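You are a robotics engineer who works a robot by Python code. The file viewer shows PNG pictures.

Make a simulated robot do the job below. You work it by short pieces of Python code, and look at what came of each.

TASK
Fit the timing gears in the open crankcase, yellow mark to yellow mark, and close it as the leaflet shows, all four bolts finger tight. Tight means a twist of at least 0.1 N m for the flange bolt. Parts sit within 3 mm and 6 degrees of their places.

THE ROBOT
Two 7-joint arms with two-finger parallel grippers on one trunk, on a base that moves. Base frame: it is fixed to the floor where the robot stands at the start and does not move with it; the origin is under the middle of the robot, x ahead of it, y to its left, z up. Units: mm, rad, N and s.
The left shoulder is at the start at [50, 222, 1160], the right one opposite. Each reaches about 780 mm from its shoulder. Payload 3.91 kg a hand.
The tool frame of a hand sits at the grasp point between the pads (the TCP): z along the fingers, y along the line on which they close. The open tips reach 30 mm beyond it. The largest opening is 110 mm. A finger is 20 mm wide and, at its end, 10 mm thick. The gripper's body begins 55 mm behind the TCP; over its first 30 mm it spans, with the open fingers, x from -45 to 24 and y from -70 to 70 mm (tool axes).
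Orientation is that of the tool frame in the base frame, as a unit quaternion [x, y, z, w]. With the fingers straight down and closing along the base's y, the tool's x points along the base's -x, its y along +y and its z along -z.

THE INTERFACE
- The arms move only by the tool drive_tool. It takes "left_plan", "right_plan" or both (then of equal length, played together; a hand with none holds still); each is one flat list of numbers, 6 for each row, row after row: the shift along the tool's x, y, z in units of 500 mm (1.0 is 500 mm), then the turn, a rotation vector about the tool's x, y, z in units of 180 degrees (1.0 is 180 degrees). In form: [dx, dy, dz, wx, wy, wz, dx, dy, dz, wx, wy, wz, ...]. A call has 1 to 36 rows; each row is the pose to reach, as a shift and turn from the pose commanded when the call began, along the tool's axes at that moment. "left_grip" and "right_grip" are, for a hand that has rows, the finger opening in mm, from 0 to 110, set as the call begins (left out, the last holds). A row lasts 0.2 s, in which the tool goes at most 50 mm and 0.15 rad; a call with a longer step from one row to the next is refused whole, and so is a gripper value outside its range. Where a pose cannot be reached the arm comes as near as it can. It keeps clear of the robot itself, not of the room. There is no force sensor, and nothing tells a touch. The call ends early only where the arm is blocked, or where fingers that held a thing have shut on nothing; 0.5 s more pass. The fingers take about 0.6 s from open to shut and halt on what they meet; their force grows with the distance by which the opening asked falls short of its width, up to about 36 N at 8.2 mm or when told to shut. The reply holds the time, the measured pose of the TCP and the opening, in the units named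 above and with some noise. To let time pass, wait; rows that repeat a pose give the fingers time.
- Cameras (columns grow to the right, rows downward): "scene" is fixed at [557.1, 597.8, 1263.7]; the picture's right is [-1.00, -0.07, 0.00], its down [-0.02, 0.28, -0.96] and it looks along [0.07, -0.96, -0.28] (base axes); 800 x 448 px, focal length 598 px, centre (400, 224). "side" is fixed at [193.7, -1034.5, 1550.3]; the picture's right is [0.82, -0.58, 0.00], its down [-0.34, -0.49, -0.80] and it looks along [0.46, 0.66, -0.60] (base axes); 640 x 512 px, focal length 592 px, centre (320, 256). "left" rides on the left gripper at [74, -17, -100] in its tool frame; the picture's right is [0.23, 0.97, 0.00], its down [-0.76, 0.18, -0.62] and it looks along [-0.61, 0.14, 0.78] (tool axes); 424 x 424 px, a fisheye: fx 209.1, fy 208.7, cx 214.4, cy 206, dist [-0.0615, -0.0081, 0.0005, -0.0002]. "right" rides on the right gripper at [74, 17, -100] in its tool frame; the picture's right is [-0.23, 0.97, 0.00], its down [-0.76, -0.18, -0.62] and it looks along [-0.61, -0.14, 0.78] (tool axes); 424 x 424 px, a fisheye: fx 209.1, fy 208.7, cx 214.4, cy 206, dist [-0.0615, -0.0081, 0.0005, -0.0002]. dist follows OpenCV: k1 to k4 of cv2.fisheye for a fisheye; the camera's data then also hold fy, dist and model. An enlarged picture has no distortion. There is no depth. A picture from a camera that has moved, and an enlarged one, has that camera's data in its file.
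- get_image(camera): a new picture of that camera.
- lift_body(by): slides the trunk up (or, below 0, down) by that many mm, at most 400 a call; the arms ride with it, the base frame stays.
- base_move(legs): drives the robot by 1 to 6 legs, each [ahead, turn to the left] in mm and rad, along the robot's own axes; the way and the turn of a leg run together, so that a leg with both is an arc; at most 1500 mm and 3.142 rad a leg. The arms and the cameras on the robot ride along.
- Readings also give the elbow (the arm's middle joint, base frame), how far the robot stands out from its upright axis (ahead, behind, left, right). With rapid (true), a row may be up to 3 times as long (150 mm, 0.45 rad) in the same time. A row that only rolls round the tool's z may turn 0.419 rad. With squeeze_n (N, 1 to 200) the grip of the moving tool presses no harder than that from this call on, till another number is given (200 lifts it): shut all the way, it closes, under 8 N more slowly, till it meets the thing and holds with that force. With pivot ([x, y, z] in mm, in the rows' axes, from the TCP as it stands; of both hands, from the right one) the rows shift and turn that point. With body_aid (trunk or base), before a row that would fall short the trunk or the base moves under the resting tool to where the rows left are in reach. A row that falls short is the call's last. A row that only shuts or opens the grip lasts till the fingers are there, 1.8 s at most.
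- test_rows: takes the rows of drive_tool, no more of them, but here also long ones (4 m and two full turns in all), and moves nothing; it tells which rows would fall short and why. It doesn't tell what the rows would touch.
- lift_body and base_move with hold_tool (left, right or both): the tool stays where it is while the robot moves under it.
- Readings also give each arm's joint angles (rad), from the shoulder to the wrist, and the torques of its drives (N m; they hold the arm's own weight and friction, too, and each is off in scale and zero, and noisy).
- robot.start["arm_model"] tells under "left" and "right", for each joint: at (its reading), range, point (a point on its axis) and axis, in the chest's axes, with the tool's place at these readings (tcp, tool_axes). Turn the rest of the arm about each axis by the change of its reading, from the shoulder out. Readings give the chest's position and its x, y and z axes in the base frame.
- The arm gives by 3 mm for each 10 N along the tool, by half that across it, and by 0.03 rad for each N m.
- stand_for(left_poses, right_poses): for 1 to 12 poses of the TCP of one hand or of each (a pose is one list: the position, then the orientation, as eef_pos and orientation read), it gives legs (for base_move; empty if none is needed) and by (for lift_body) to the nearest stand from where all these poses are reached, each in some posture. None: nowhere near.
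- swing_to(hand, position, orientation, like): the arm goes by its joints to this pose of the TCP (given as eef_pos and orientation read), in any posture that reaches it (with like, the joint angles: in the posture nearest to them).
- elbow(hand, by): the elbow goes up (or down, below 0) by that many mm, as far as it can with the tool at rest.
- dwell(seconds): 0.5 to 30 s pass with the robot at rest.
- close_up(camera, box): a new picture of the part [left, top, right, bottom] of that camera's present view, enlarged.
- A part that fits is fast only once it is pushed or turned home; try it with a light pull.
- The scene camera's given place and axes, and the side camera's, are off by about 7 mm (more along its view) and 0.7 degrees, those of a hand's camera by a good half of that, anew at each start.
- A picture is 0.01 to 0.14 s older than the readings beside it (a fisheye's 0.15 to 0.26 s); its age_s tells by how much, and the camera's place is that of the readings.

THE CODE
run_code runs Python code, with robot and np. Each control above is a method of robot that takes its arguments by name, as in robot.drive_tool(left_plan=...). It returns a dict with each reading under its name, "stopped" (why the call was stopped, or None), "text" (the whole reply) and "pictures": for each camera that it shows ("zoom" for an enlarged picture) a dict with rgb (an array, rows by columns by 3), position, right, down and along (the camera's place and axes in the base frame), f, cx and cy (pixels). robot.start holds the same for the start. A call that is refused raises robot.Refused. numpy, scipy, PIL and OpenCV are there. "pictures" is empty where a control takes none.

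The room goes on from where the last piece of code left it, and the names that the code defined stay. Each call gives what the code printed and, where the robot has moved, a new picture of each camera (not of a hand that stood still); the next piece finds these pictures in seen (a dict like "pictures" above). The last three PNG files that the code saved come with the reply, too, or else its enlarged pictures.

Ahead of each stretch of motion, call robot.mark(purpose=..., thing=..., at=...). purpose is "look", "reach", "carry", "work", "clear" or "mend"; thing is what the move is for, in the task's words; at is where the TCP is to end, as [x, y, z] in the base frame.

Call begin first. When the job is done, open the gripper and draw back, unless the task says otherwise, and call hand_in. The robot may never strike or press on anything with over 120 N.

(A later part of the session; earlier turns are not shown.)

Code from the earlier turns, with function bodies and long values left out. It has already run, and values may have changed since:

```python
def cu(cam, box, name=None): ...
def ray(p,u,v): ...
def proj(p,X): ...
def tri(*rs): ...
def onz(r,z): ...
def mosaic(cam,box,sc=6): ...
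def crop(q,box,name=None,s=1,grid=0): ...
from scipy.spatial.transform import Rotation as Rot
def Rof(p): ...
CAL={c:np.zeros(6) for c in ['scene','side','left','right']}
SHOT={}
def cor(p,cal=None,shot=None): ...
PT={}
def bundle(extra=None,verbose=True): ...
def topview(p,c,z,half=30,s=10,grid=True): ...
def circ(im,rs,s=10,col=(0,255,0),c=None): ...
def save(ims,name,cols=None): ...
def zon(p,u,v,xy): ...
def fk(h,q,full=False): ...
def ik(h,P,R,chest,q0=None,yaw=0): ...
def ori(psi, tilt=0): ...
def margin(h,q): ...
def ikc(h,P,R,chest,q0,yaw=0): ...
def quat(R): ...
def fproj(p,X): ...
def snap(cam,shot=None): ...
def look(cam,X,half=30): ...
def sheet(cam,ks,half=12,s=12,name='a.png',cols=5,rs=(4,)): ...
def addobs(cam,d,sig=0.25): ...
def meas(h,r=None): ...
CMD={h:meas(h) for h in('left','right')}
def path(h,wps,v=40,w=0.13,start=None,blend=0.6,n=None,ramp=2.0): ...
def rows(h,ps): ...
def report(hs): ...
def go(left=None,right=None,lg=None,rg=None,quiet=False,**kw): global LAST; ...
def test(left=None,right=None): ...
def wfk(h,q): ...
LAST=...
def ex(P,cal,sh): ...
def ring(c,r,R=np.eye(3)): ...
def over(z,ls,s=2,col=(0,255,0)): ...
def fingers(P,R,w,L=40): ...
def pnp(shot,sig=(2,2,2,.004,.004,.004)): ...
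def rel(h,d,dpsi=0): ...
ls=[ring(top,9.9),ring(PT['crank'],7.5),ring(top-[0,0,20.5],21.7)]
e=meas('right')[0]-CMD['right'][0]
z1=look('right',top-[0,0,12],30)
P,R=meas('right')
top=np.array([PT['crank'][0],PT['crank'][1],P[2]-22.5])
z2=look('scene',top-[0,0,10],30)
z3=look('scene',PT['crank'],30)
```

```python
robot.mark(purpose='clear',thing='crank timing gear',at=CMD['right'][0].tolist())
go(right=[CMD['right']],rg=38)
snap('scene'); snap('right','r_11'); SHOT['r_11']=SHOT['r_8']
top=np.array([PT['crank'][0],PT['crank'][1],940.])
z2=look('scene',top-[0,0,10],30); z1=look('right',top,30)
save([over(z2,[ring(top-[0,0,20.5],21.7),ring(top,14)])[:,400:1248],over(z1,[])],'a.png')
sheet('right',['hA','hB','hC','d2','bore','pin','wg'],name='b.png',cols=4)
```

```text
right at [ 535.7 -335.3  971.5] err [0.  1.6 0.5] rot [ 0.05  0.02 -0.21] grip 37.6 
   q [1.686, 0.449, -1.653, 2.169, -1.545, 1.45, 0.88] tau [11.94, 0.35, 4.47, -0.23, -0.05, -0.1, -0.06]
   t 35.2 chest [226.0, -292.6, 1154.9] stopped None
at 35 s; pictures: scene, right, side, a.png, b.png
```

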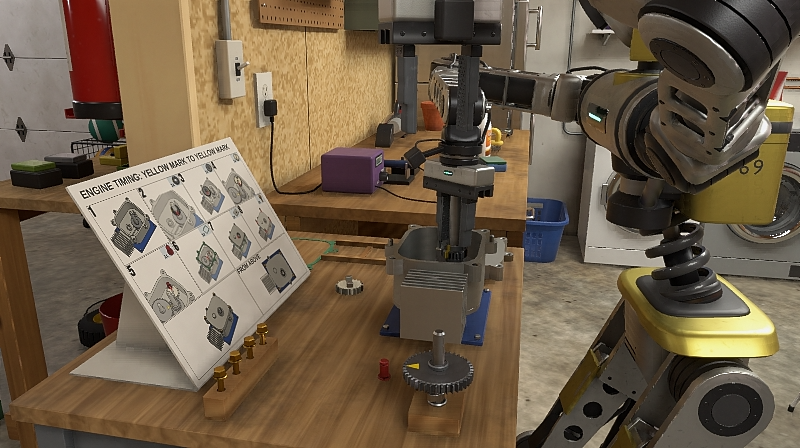

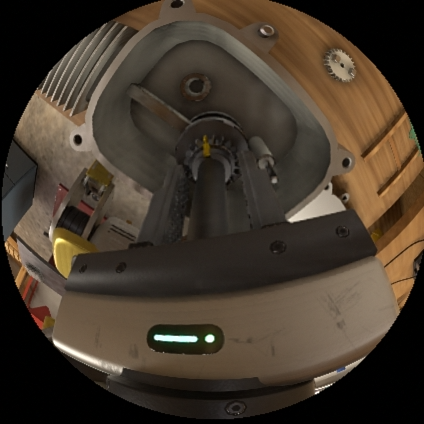

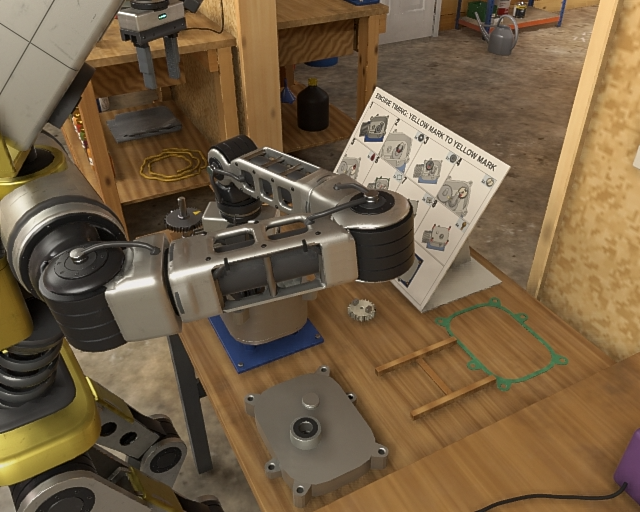

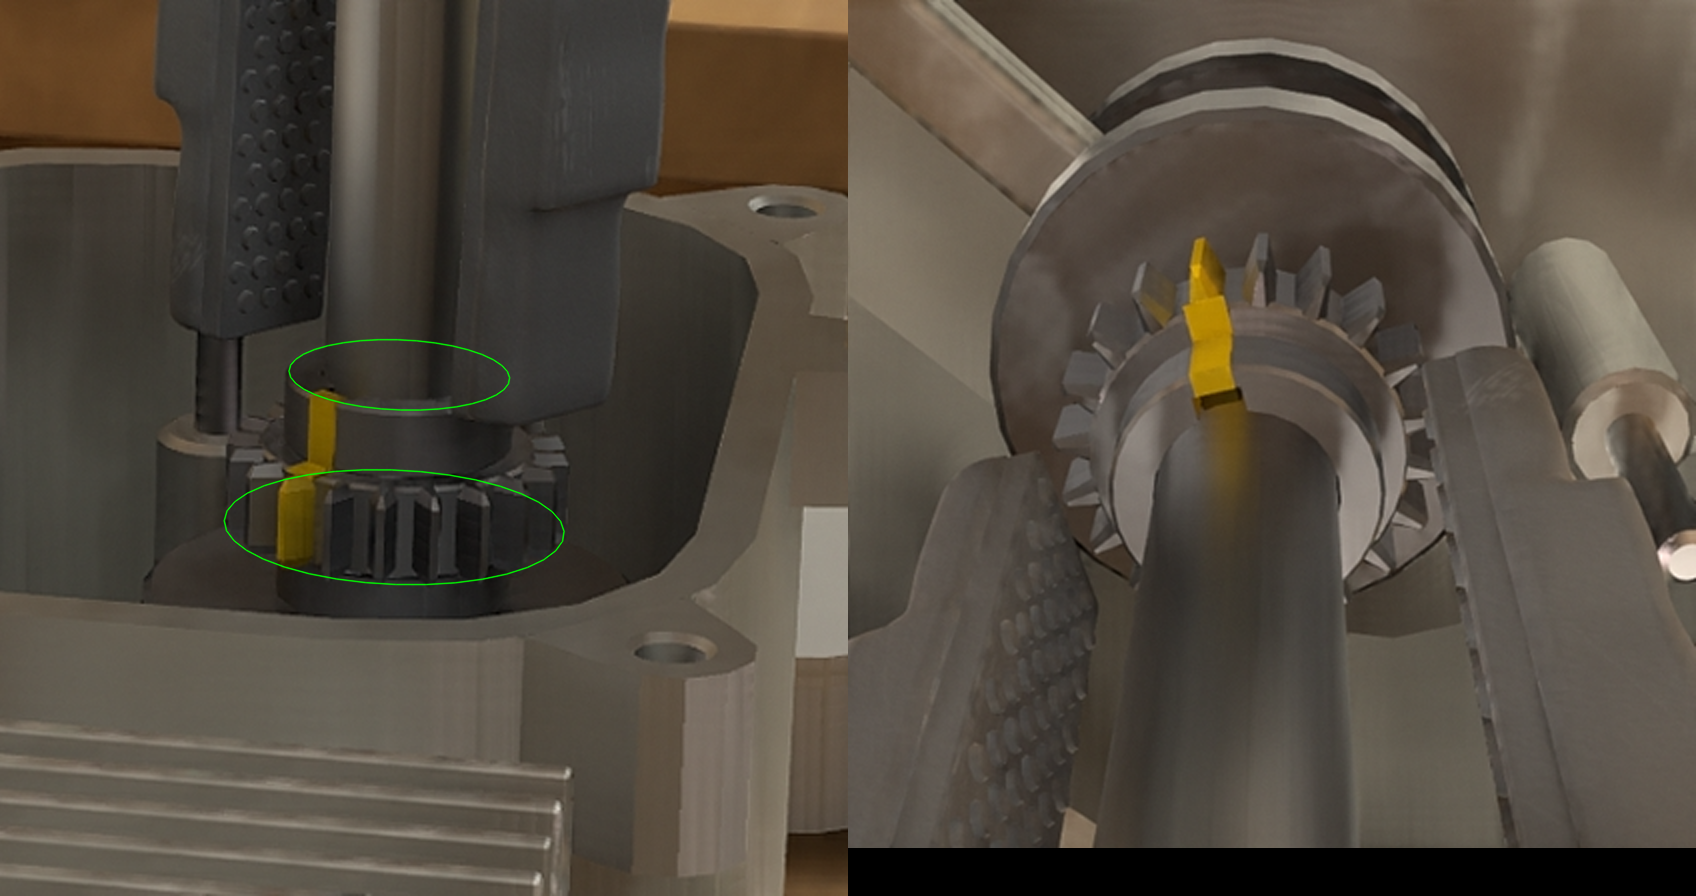

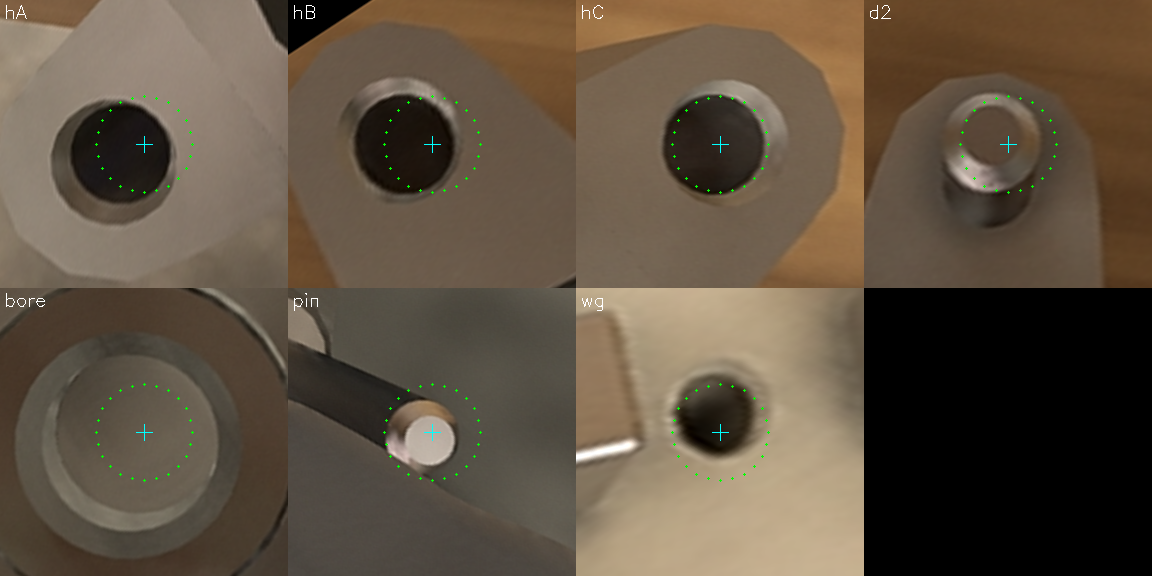

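```python
addobs('right',dict(hA=(114,162),hB=(401,139),hC=(726,142),d2=(993,134),bore=(127,446),pin=(430,440),wg=(720,412)))
pnp('r_11'); s=bundle(ex,False)
for k in ['crank','pin','bore','hA','hB','hC','hD','camtop','camtip','wg','red']: print(k,PT[k].round(1))
print(CAL,SHOT)
Rw=ori(87.4); Pw=np.array([PT['wg'][0],PT['wg'][1],850.5])
Pcam=np.array([PT['camtop'][0],PT['camtop'][1],942.])
pr=path('right',[rel('right',[-1,0,112]),([660,-385,1060],ori(75)),(Pw+[0,0,110],Rw),(Pw+[0,0,26],Rw)],v=36)
pl=path('left',[Pcam+[0,0,80],Pcam],v=30,n=len(pr))
test(pl,pr)
robot.mark(purpose='reach',thing='camshaft timing gear',at=Pcam.tolist())
go(left=pl,right=pr,lg=40)
snap('left','l_3'); snap('scene'); snap('side'); snap('right','r_12')
P,R=meas('left'); ls=fingers(P,R,LAST['left_gripper_width'])+[ring(PT['camtop'],5),ring(np.r_[PT['camtop'][:2],PT['camtip'][2]-.7],36.5)]
z1=look('left',PT['camtop']-[0,0,30],42); z2=look('scene',PT['camtop']-[0,0,15],30); z3=look('side',PT['camtop']-[0,0,15],30)
save([over(z1,ls),over(z2,ls)[:,400:1248]],'a.png'); save([over(z3,ls)],'b.png')
```

```text
r_11 shift [-2.76 -1.03 -2.13] rot [ 0.02 -0.07 -0.31] res 2.6
crank [ 534.9 -335.2 1023.9]
pin [ 557.9 -373.3  948.6]
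bore [ 575.2 -289.4  883.7]
hA [ 505.7 -229.   943.7]
hB [ 630.1 -246.1  943.7]
hC [ 607.  -416.   943.7]
hD [ 482.7 -399.1  943.7]
camtop [556.2 -24.4 936.7]
camtip [594.1 -22.6 890.6]
wg [ 723.4 -408.7  830. ]
red [ 629.6 -114.2  844.4]
{'scene': array([-0.12 ,  9.37 , -4.058, -0.01 , -0.004, -0.008]), 'side': array([-0.356,  2.39 , -3.218,  0.006, -0.003,  0.006]), 'left': array([-0.245,  1.742,  0.444,  0.   , -0.002, -0.003]), 'right': array([ 1.515,  2.502,  1.969, -0.005, -0.003,  0.004])} {'l_0': array([-2.357,  0.949, -0.3  ,  0.   , -0.001, -0.   ]), 'r_0': array([-0.406,  0.606, -0.345,  0.001, -0.   , -0.001]), 'l_1': array([ 0.056,  1.047,  0.732, -0.   ,  0.   , -0.002]), 'r_1': array([ 1.218, -0.152,  0.69 ,  0.   , -0.001,  0.001]), 'l_2': array([ 0.424, -0.751, -0.004, -0.   ,  0.001,  0.001]), 'r_2': array([ 0.199, -0.1  , -0.844, -0.002,  0.001, -0.002]), 'r_8': array([-1.447,  0.971,  0.089, -0.   , -0.   ,  0.003]), 'r_9': array([-2.491,  1.937,  1.195,  0.001,  0.   ,  0.005]), 'r_10': array([-2.491,  1.937,  1.195,  0.001,  0.   ,  0.005]), 'r_11': array([-0.045,  0.444,  2.066, -0.001, -0.002,  0.003])}
every row is in reach
left at [555.6 -25.8 942.8] err [-0.6 -1.4  0.8] rot [-0.06 -0.1  -0.16] grip 39.7 
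   q [1.991, 1.239, -2.129, 2.276, -1.571, 1.361, -0.161] tau [8.06, -2.24, 4.93, 0.04, 0.05, 0.03, 0.04]
right at [ 723.6 -406.8  875.6] err [ 0.2  1.9 -0.9] rot [ 0.08 -0.24  0.01] grip 37.6 
   q [1.459, 0.443, -1.698, 1.414, -1.646, 1.381, -0.555] tau [16.05, 0.53, 5.03, 0.9, -0.05, -0.07, 0.0]
   t 38.7 chest [225.9, -292.6, 1154.9] stopped None
at 39 s; pictures: scene, right, left, side, a.png, b.png
```

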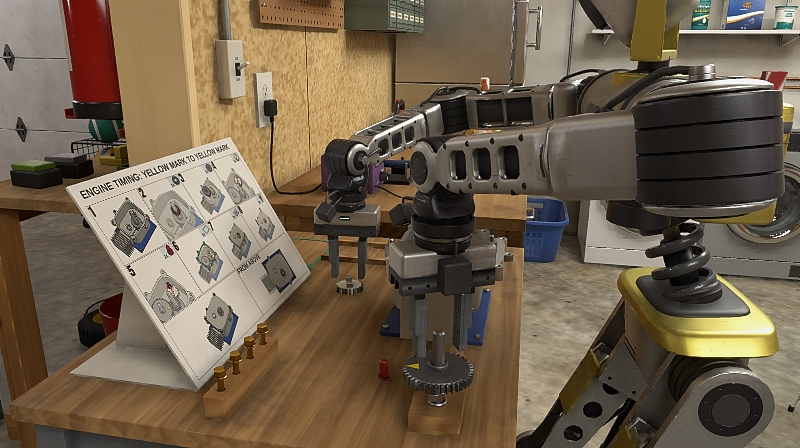

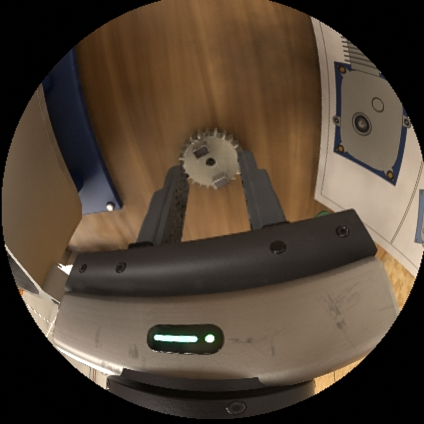

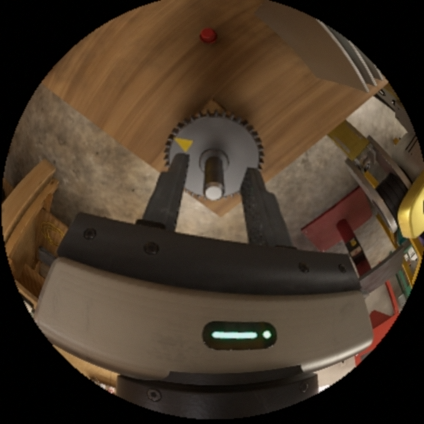

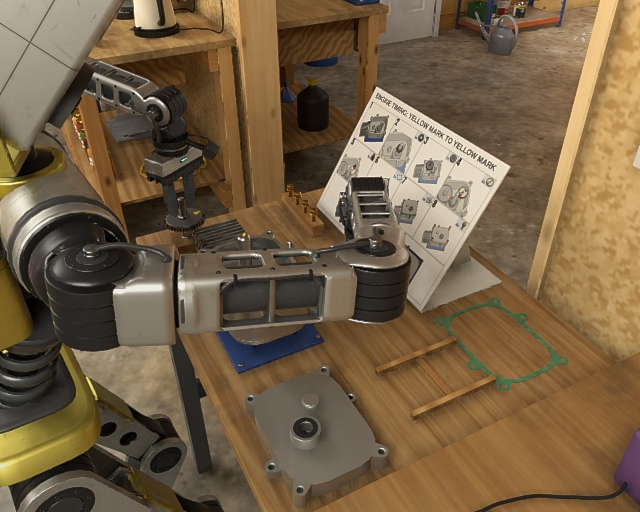

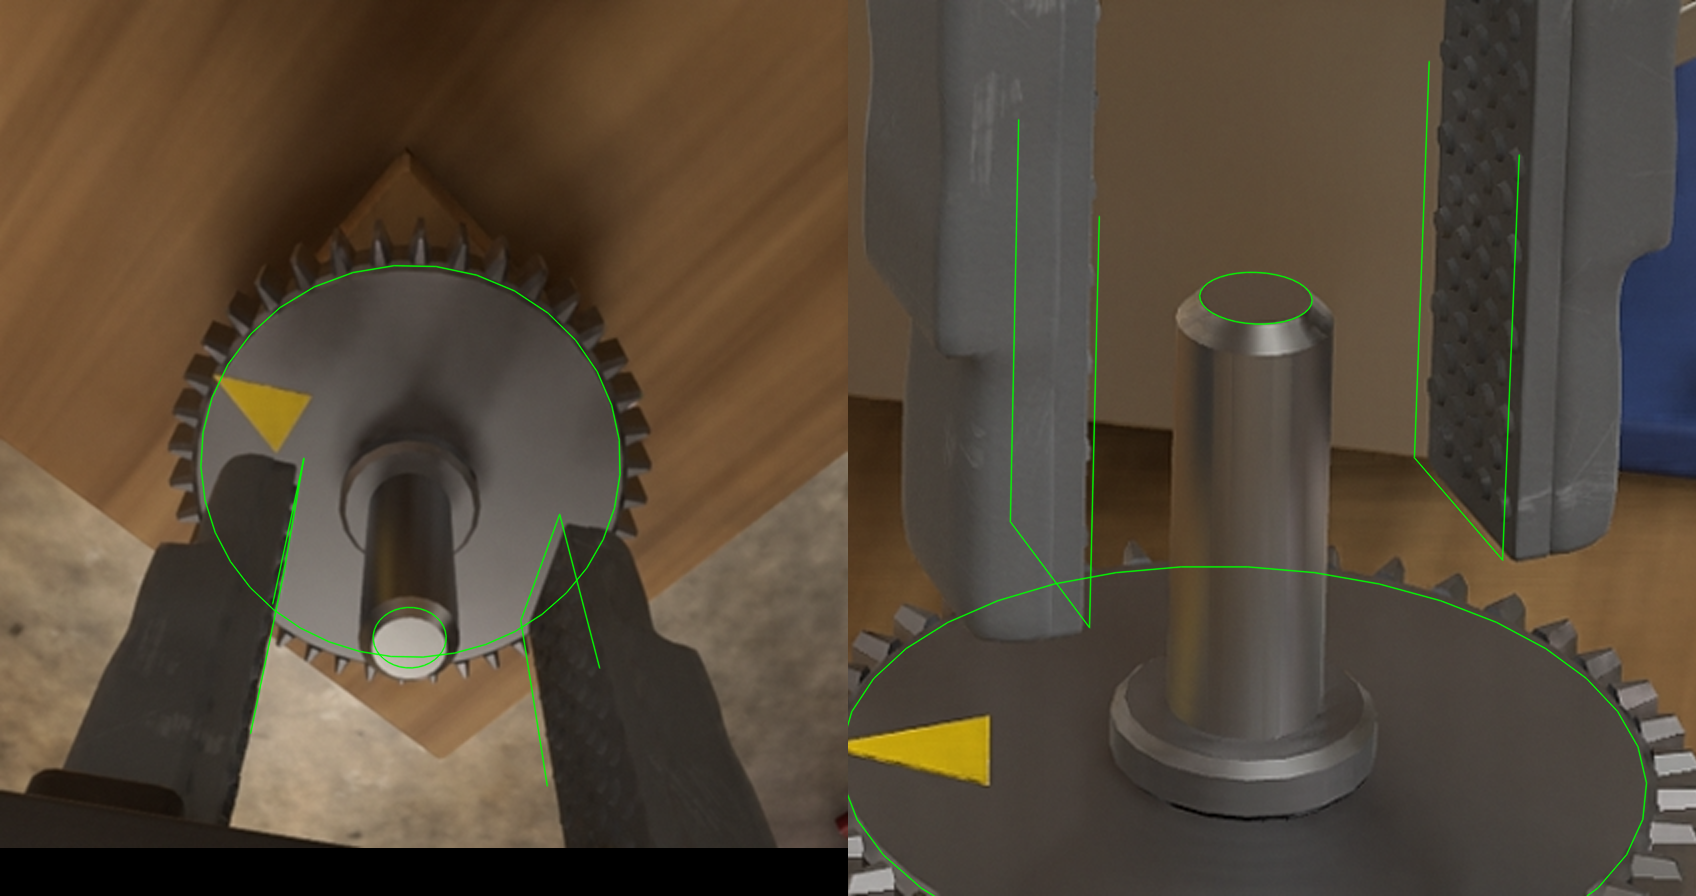

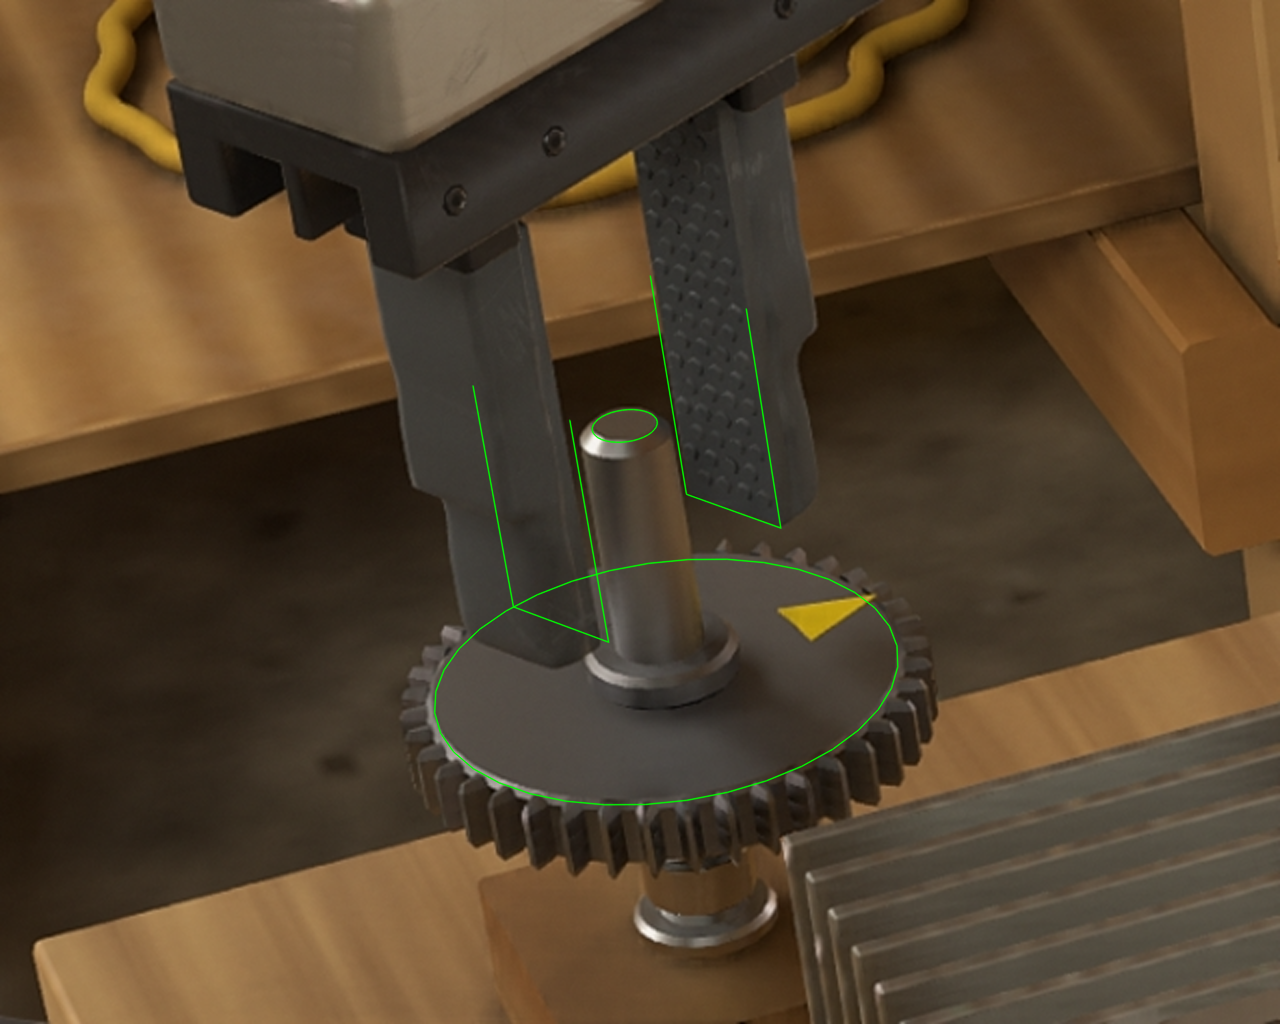

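```python
go(left=[CMD['left']],lg=0)
robot.mark(purpose='carry',thing='camshaft timing gear',at=[575,-289,983])
go(left=path('left',[rel('left',[0,0,55])],v=14))
snap('left','l_4'); snap('scene'); snap('side')
P,R=meas('left'); T=np.r_[PT['camtop'][:2],P[2]-6]
ls=[ring(T,5),ring(T-[0,0,46.8],36.5),ring(T-[0,0,95],11),ring(T-[0,0,112],7)]
z1=look('left',T-[0,0,30],42); z2=look('scene',T-[0,0,60],85); z3=look('side',T-[0,0,60],50)
save([over(z1,ls),over(z2,ls)[:,400:1248]],'a.png'); save([over(z3,ls)],'b.png')
```

```text
left at [555.9 -25.7 942.9] err [-0.3 -1.3  0.9] rot [-0.03 -0.25 -0.16] grip 13.5 
   q [1.993, 1.241, -2.129, 2.278, -1.573, 1.361, -0.161] tau [7.03, -2.74, 4.64, 0.19, 0.23, 0.0, 0.03]
   t 39.2 chest [226.1, -292.6, 1154.9] stopped None
left at [556.7 -25.6 995.4] err [ 0.5 -1.2 -1.6] rot [-0.06 -0.1  -0.16] grip 13.4 
   q [2.093, 1.253, -2.025, 2.272, -1.421, 1.503, -0.182] tau [8.88, -3.69, 6.6, -1.21, 0.05, 0.1, 0.04]
   t 40.9 chest [226.3, -292.4, 1154.9] stopped None
at 41 s; pictures: scene, left, side, a.png, b.png
```

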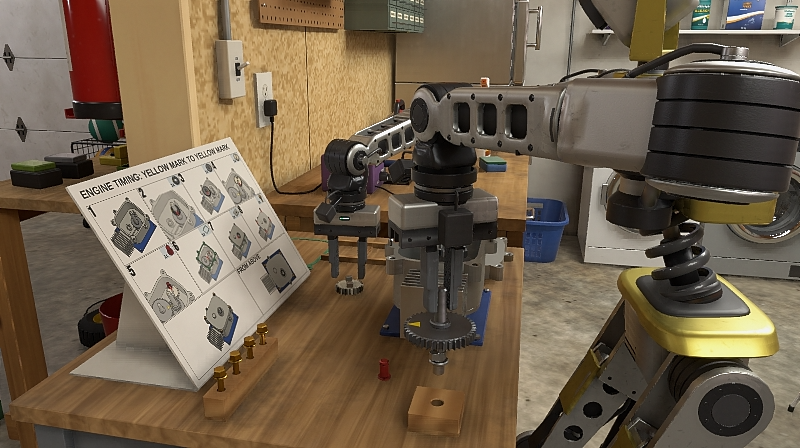

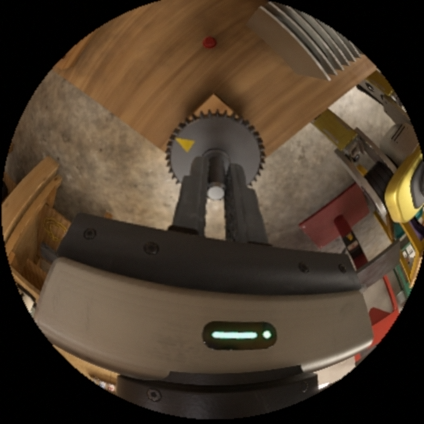

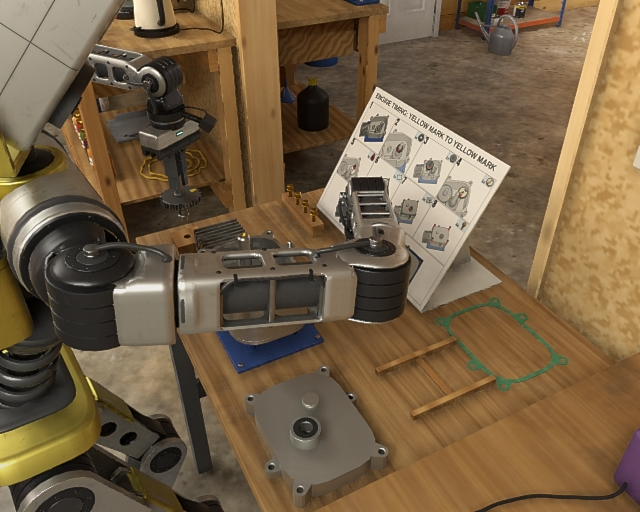

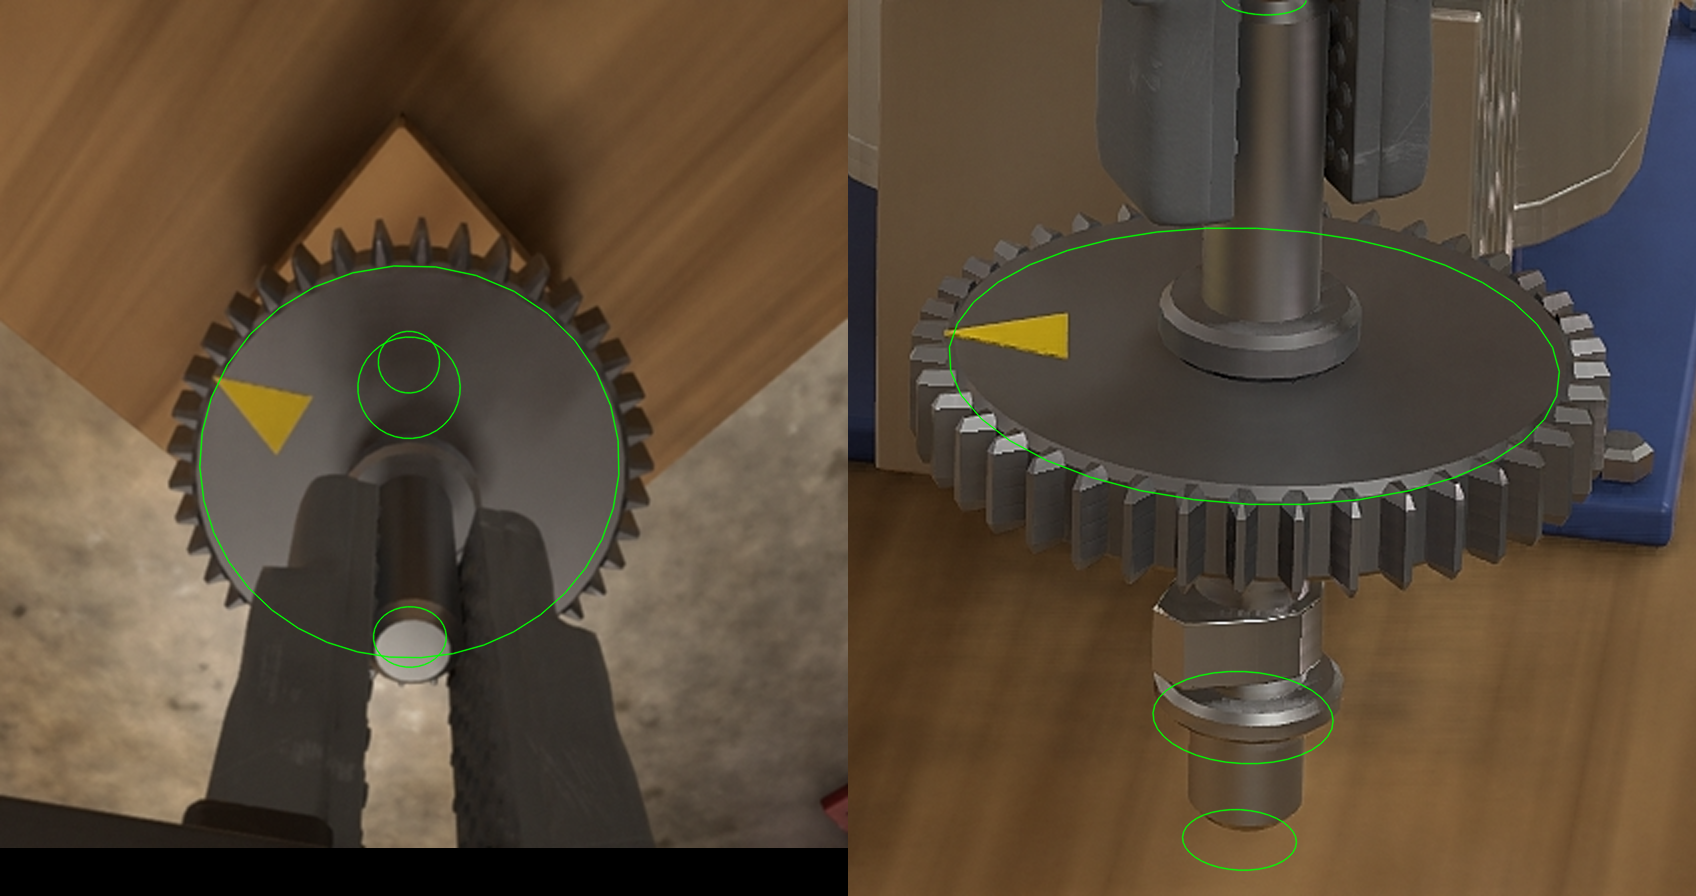

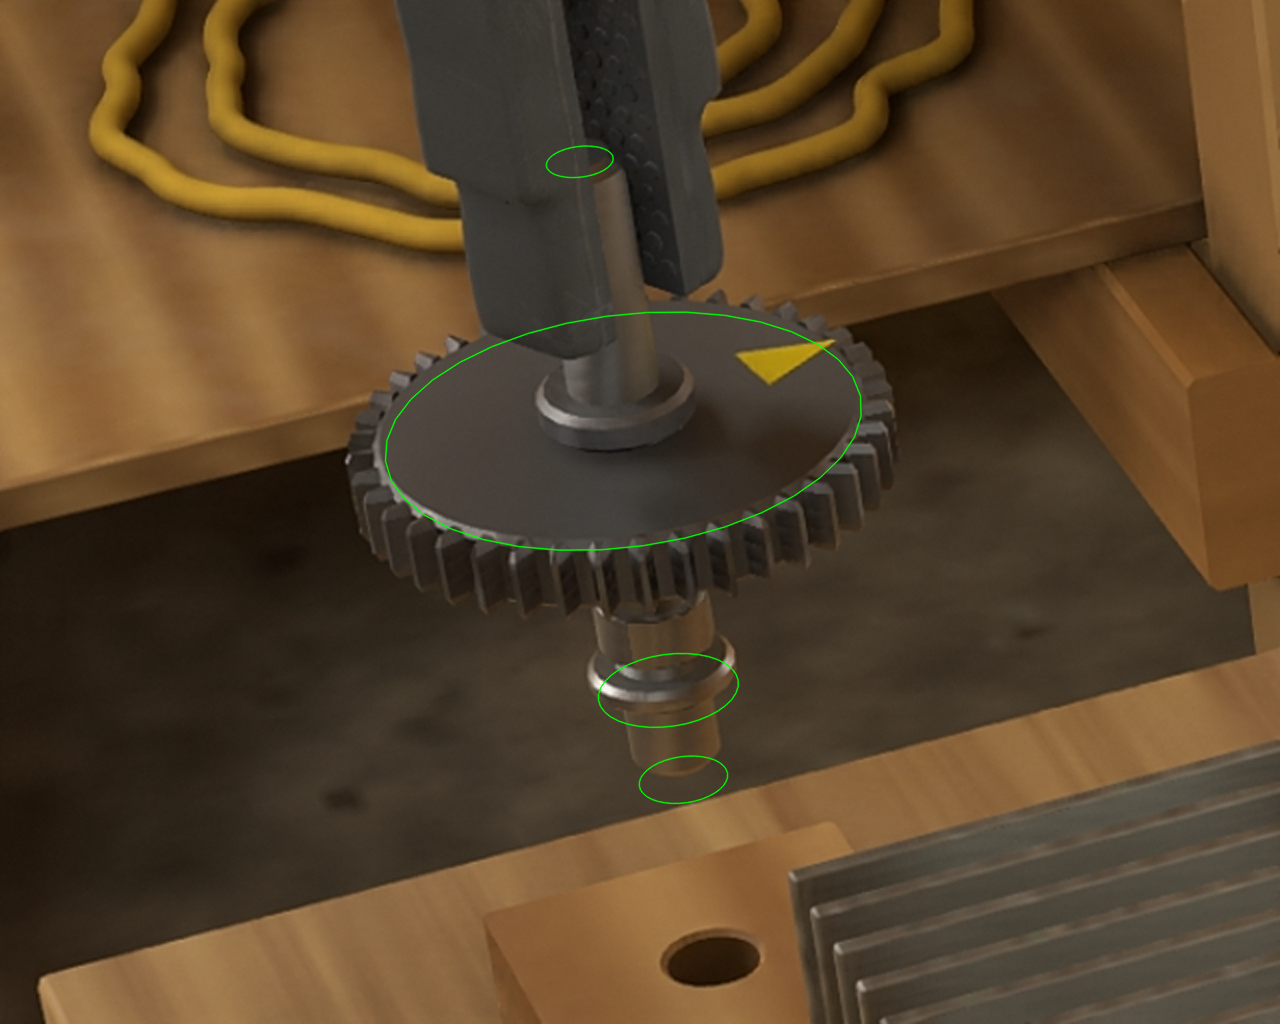

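```python
Rc=ori(-201.1); B=PT['bore']
pl=path('left',[([558,-60,1085],ori(-90)),([572,-230,1108],ori(-180)),([B[0],B[1],1100],Rc),([B[0],B[1],1014],Rc)],v=28,w=0.14,blend=0.5)
test(left=pl+[(np.array([B[0],B[1],980]),Rc)])
go(left=pl+[pl[-1]])
snap('left','l_5'); snap('scene'); snap('side')
P,R=meas('left'); T=np.r_[B[:2],P[2]-5]
ls=[ring(T,5),ring(T-[0,0,46.8],36.5)]
z1=look('left',T-[8,8,40],48); z2=look('scene',T-[0,0,40],40)
save([over(z1,ls),over(z2,ls)[:,400:1248]],'a.png')
sheet('left',['hA','hB','hC','hD','d1','d2','crank','pbA','pin','pbD'],name='b.png')
```

```text
every row is in reach
left at [ 576.1 -289.9 1015.9] err [ 0.9 -0.5  1.9] rot [-0.34  0.06 -0.1 ] grip 13.4 
   q [1.862, 0.314, -1.698, 1.909, -1.321, 1.442, -1.936] tau [13.21, 0.82, 7.24, -1.93, 0.05, 0.06, 0.05]
   t 45.8 chest [226.3, -292.7, 1155.1] stopped None
at 46 s; pictures: scene, left, side, a.png, b.png
```

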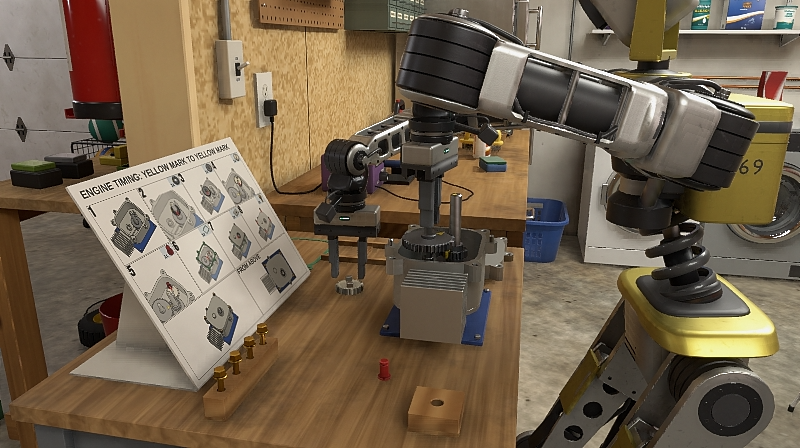

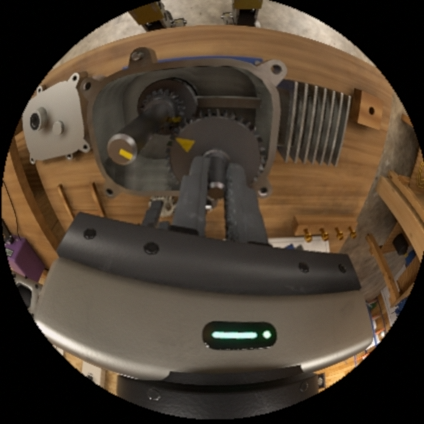

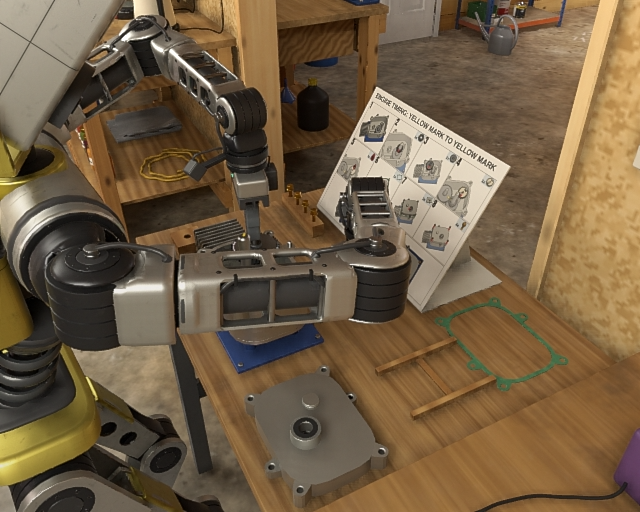

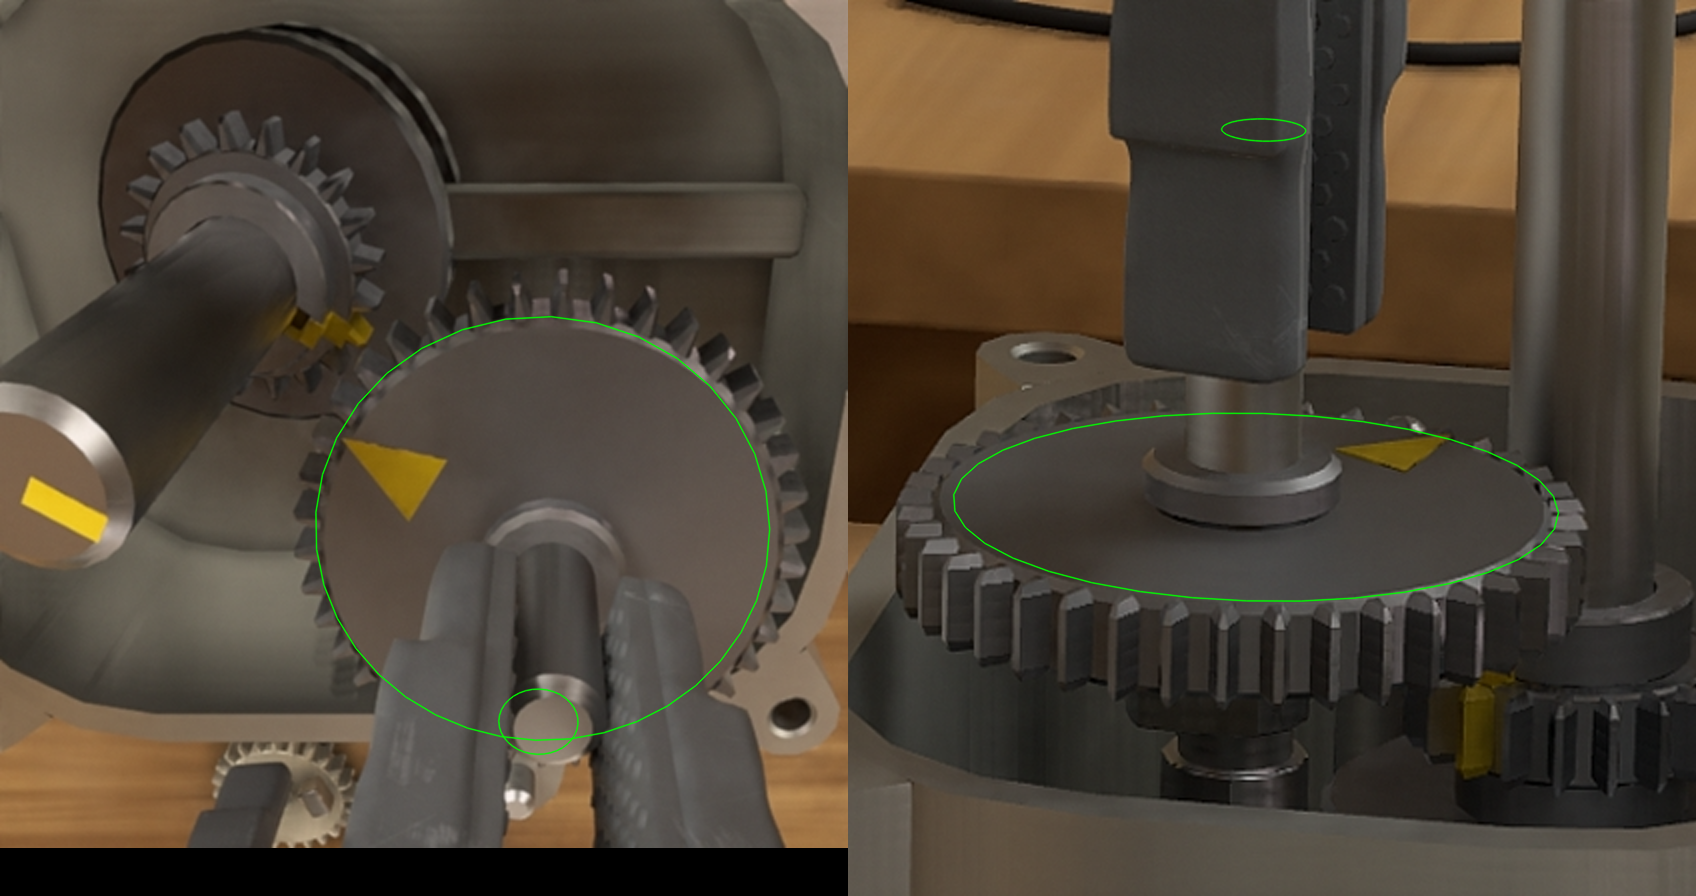

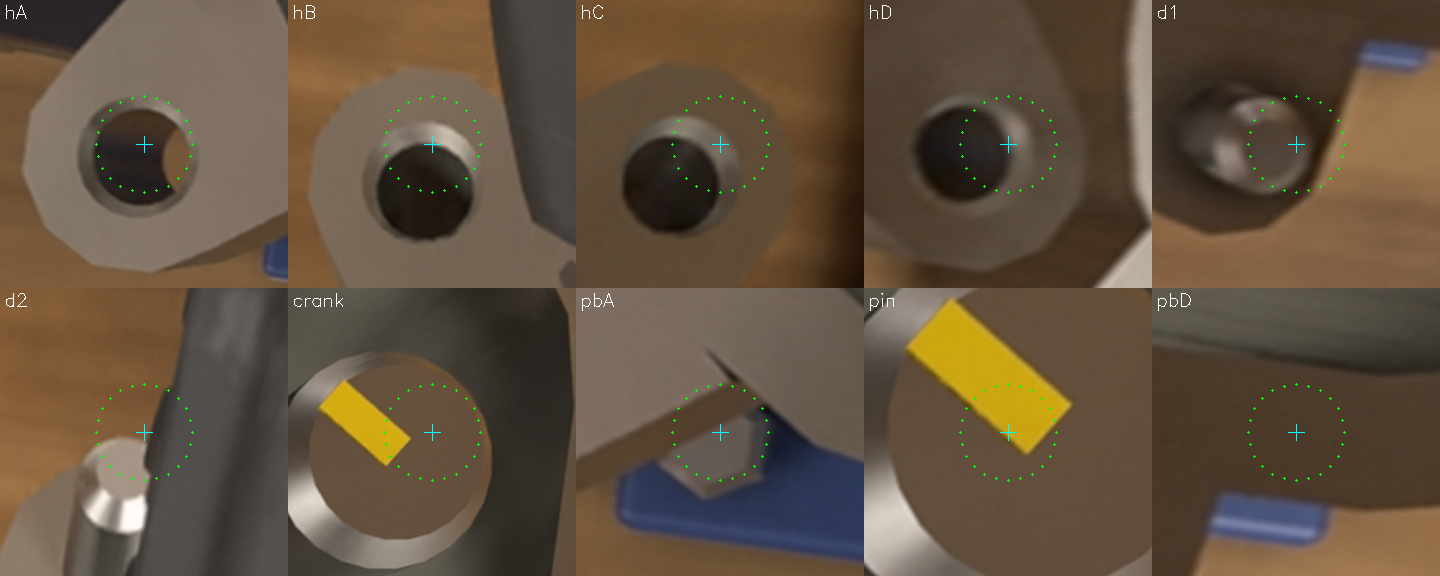

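```python
addobs('left',dict(hA=(139,156),hB=(423,181),hC=(679,176),hD=(972,154),d1=(1276,149),d2=(125,468),crank=(398,452)))
pnp('l_5')
tip,e=tri(ray(cor(z1),340/2,437/2),ray(cor(z2),(1450-848+400)/2,435/2)); print('tip',tip,e)
zt=tip[2]-0.5
print('top',onz(ray(cor(z1),553/2,728/2),zt+46.6))
save([circ(topview(z1,B,zt,45,10),[36.5,12]),circ(topview(z2,B,zt,45,10),[36.5])],'a.png')
zc=look('left',[540,-328,930],30)
save([circ(topview(zc,PT['crank'],929,30,14),[21.7,17.3],14),circ(topview(zc,PT['crank'],940,30,14),[14,9.5],14)],'b.png')
```

```text
l_5 shift [ 0.63 -1.12  2.47] rot [-0.01 -0.12 -0.02] res 0.8
tip [ 552.481 -318.417  964.627] [0.7, 0.7]
top [ 579.04  -289.163 1010.727]
at 46 s; pictures: a.png, b.png
```

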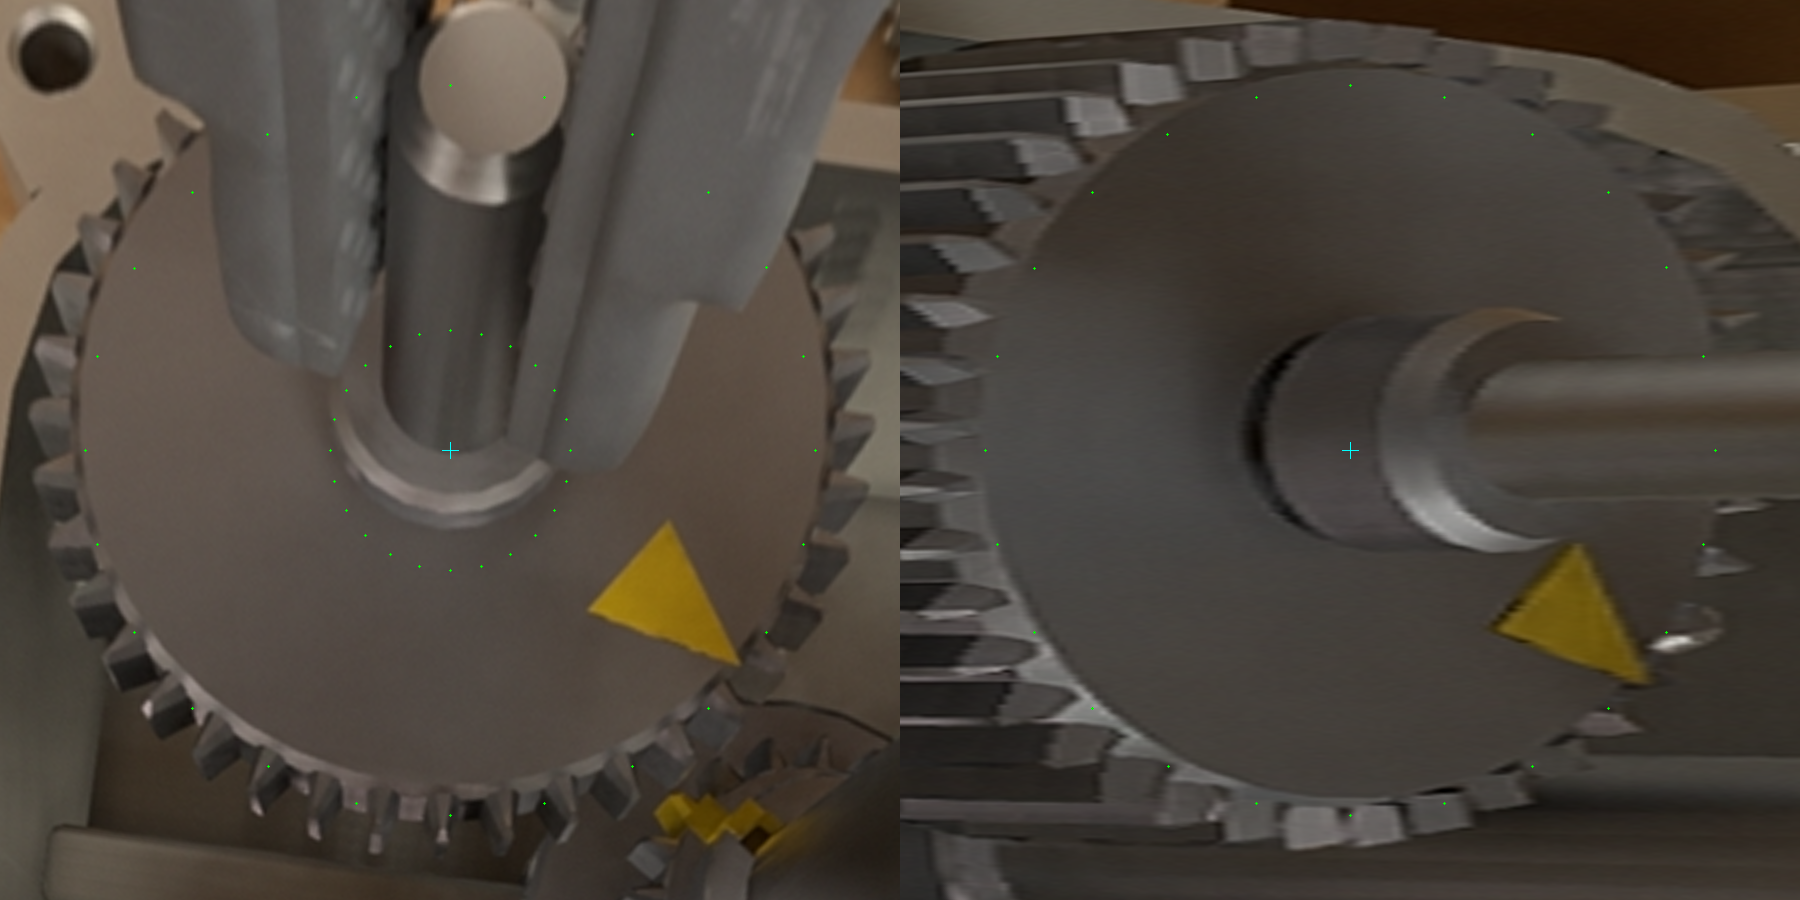

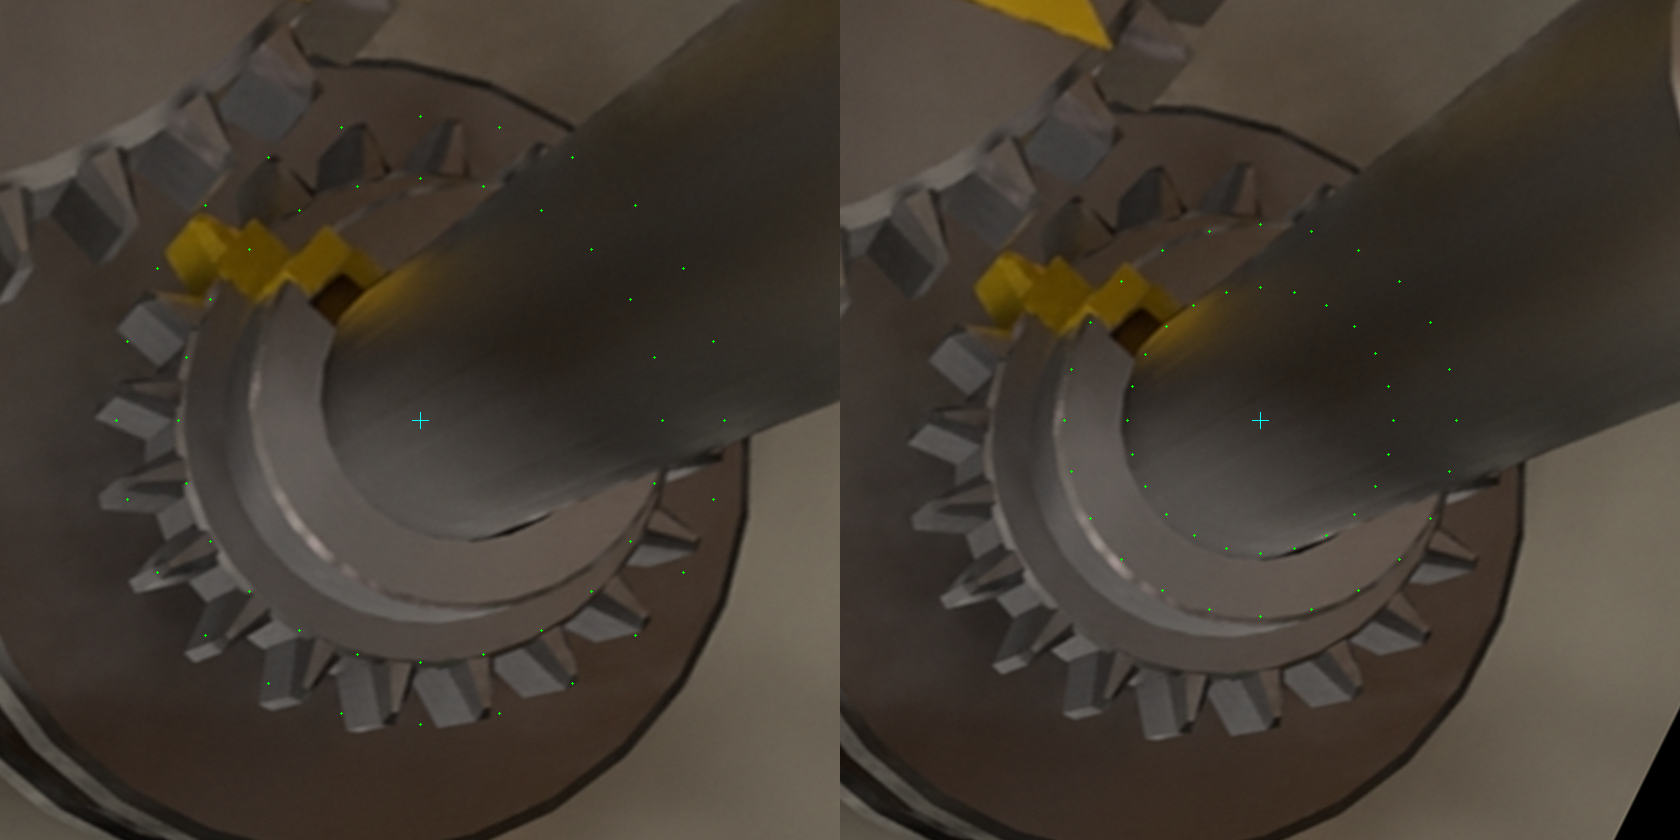

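```python
pl=path('left',[rel('left',[-1.4,-0.4,-13],0.6)],v=7)
go(left=pl+[pl[-1]]*2)
snap('left','l_6'); snap('scene')
P,R=meas('left'); T=np.r_[B[:2],P[2]-5]
ls=[ring(T-[0,0,46.8],36.5)]
z1=look('left',T-[8,8,40],48); z2=look('scene',T-[0,0,40],40)
save([over(z1,ls),over(z2,ls)[:,400:1248]],'a.png')
sheet('left',['hA','hB','hC','hD','d1','crank'],name='b.png',cols=3)
```

```text
left at [ 572.2 -289.8 1001.1] err [-1.6  0.   0.1] rot [-0.23  0.04 -0.23] grip 13.4 
   q [1.84, 0.307, -1.719, 1.923, -1.351, 1.419, -1.909] tau [12.99, 1.91, 7.21, -1.44, 0.04, 0.11, 0.04]
   t 47.1 chest [226.3, -292.6, 1155.1] stopped None
at 47 s; pictures: scene, left, side, a.png, b.png
```

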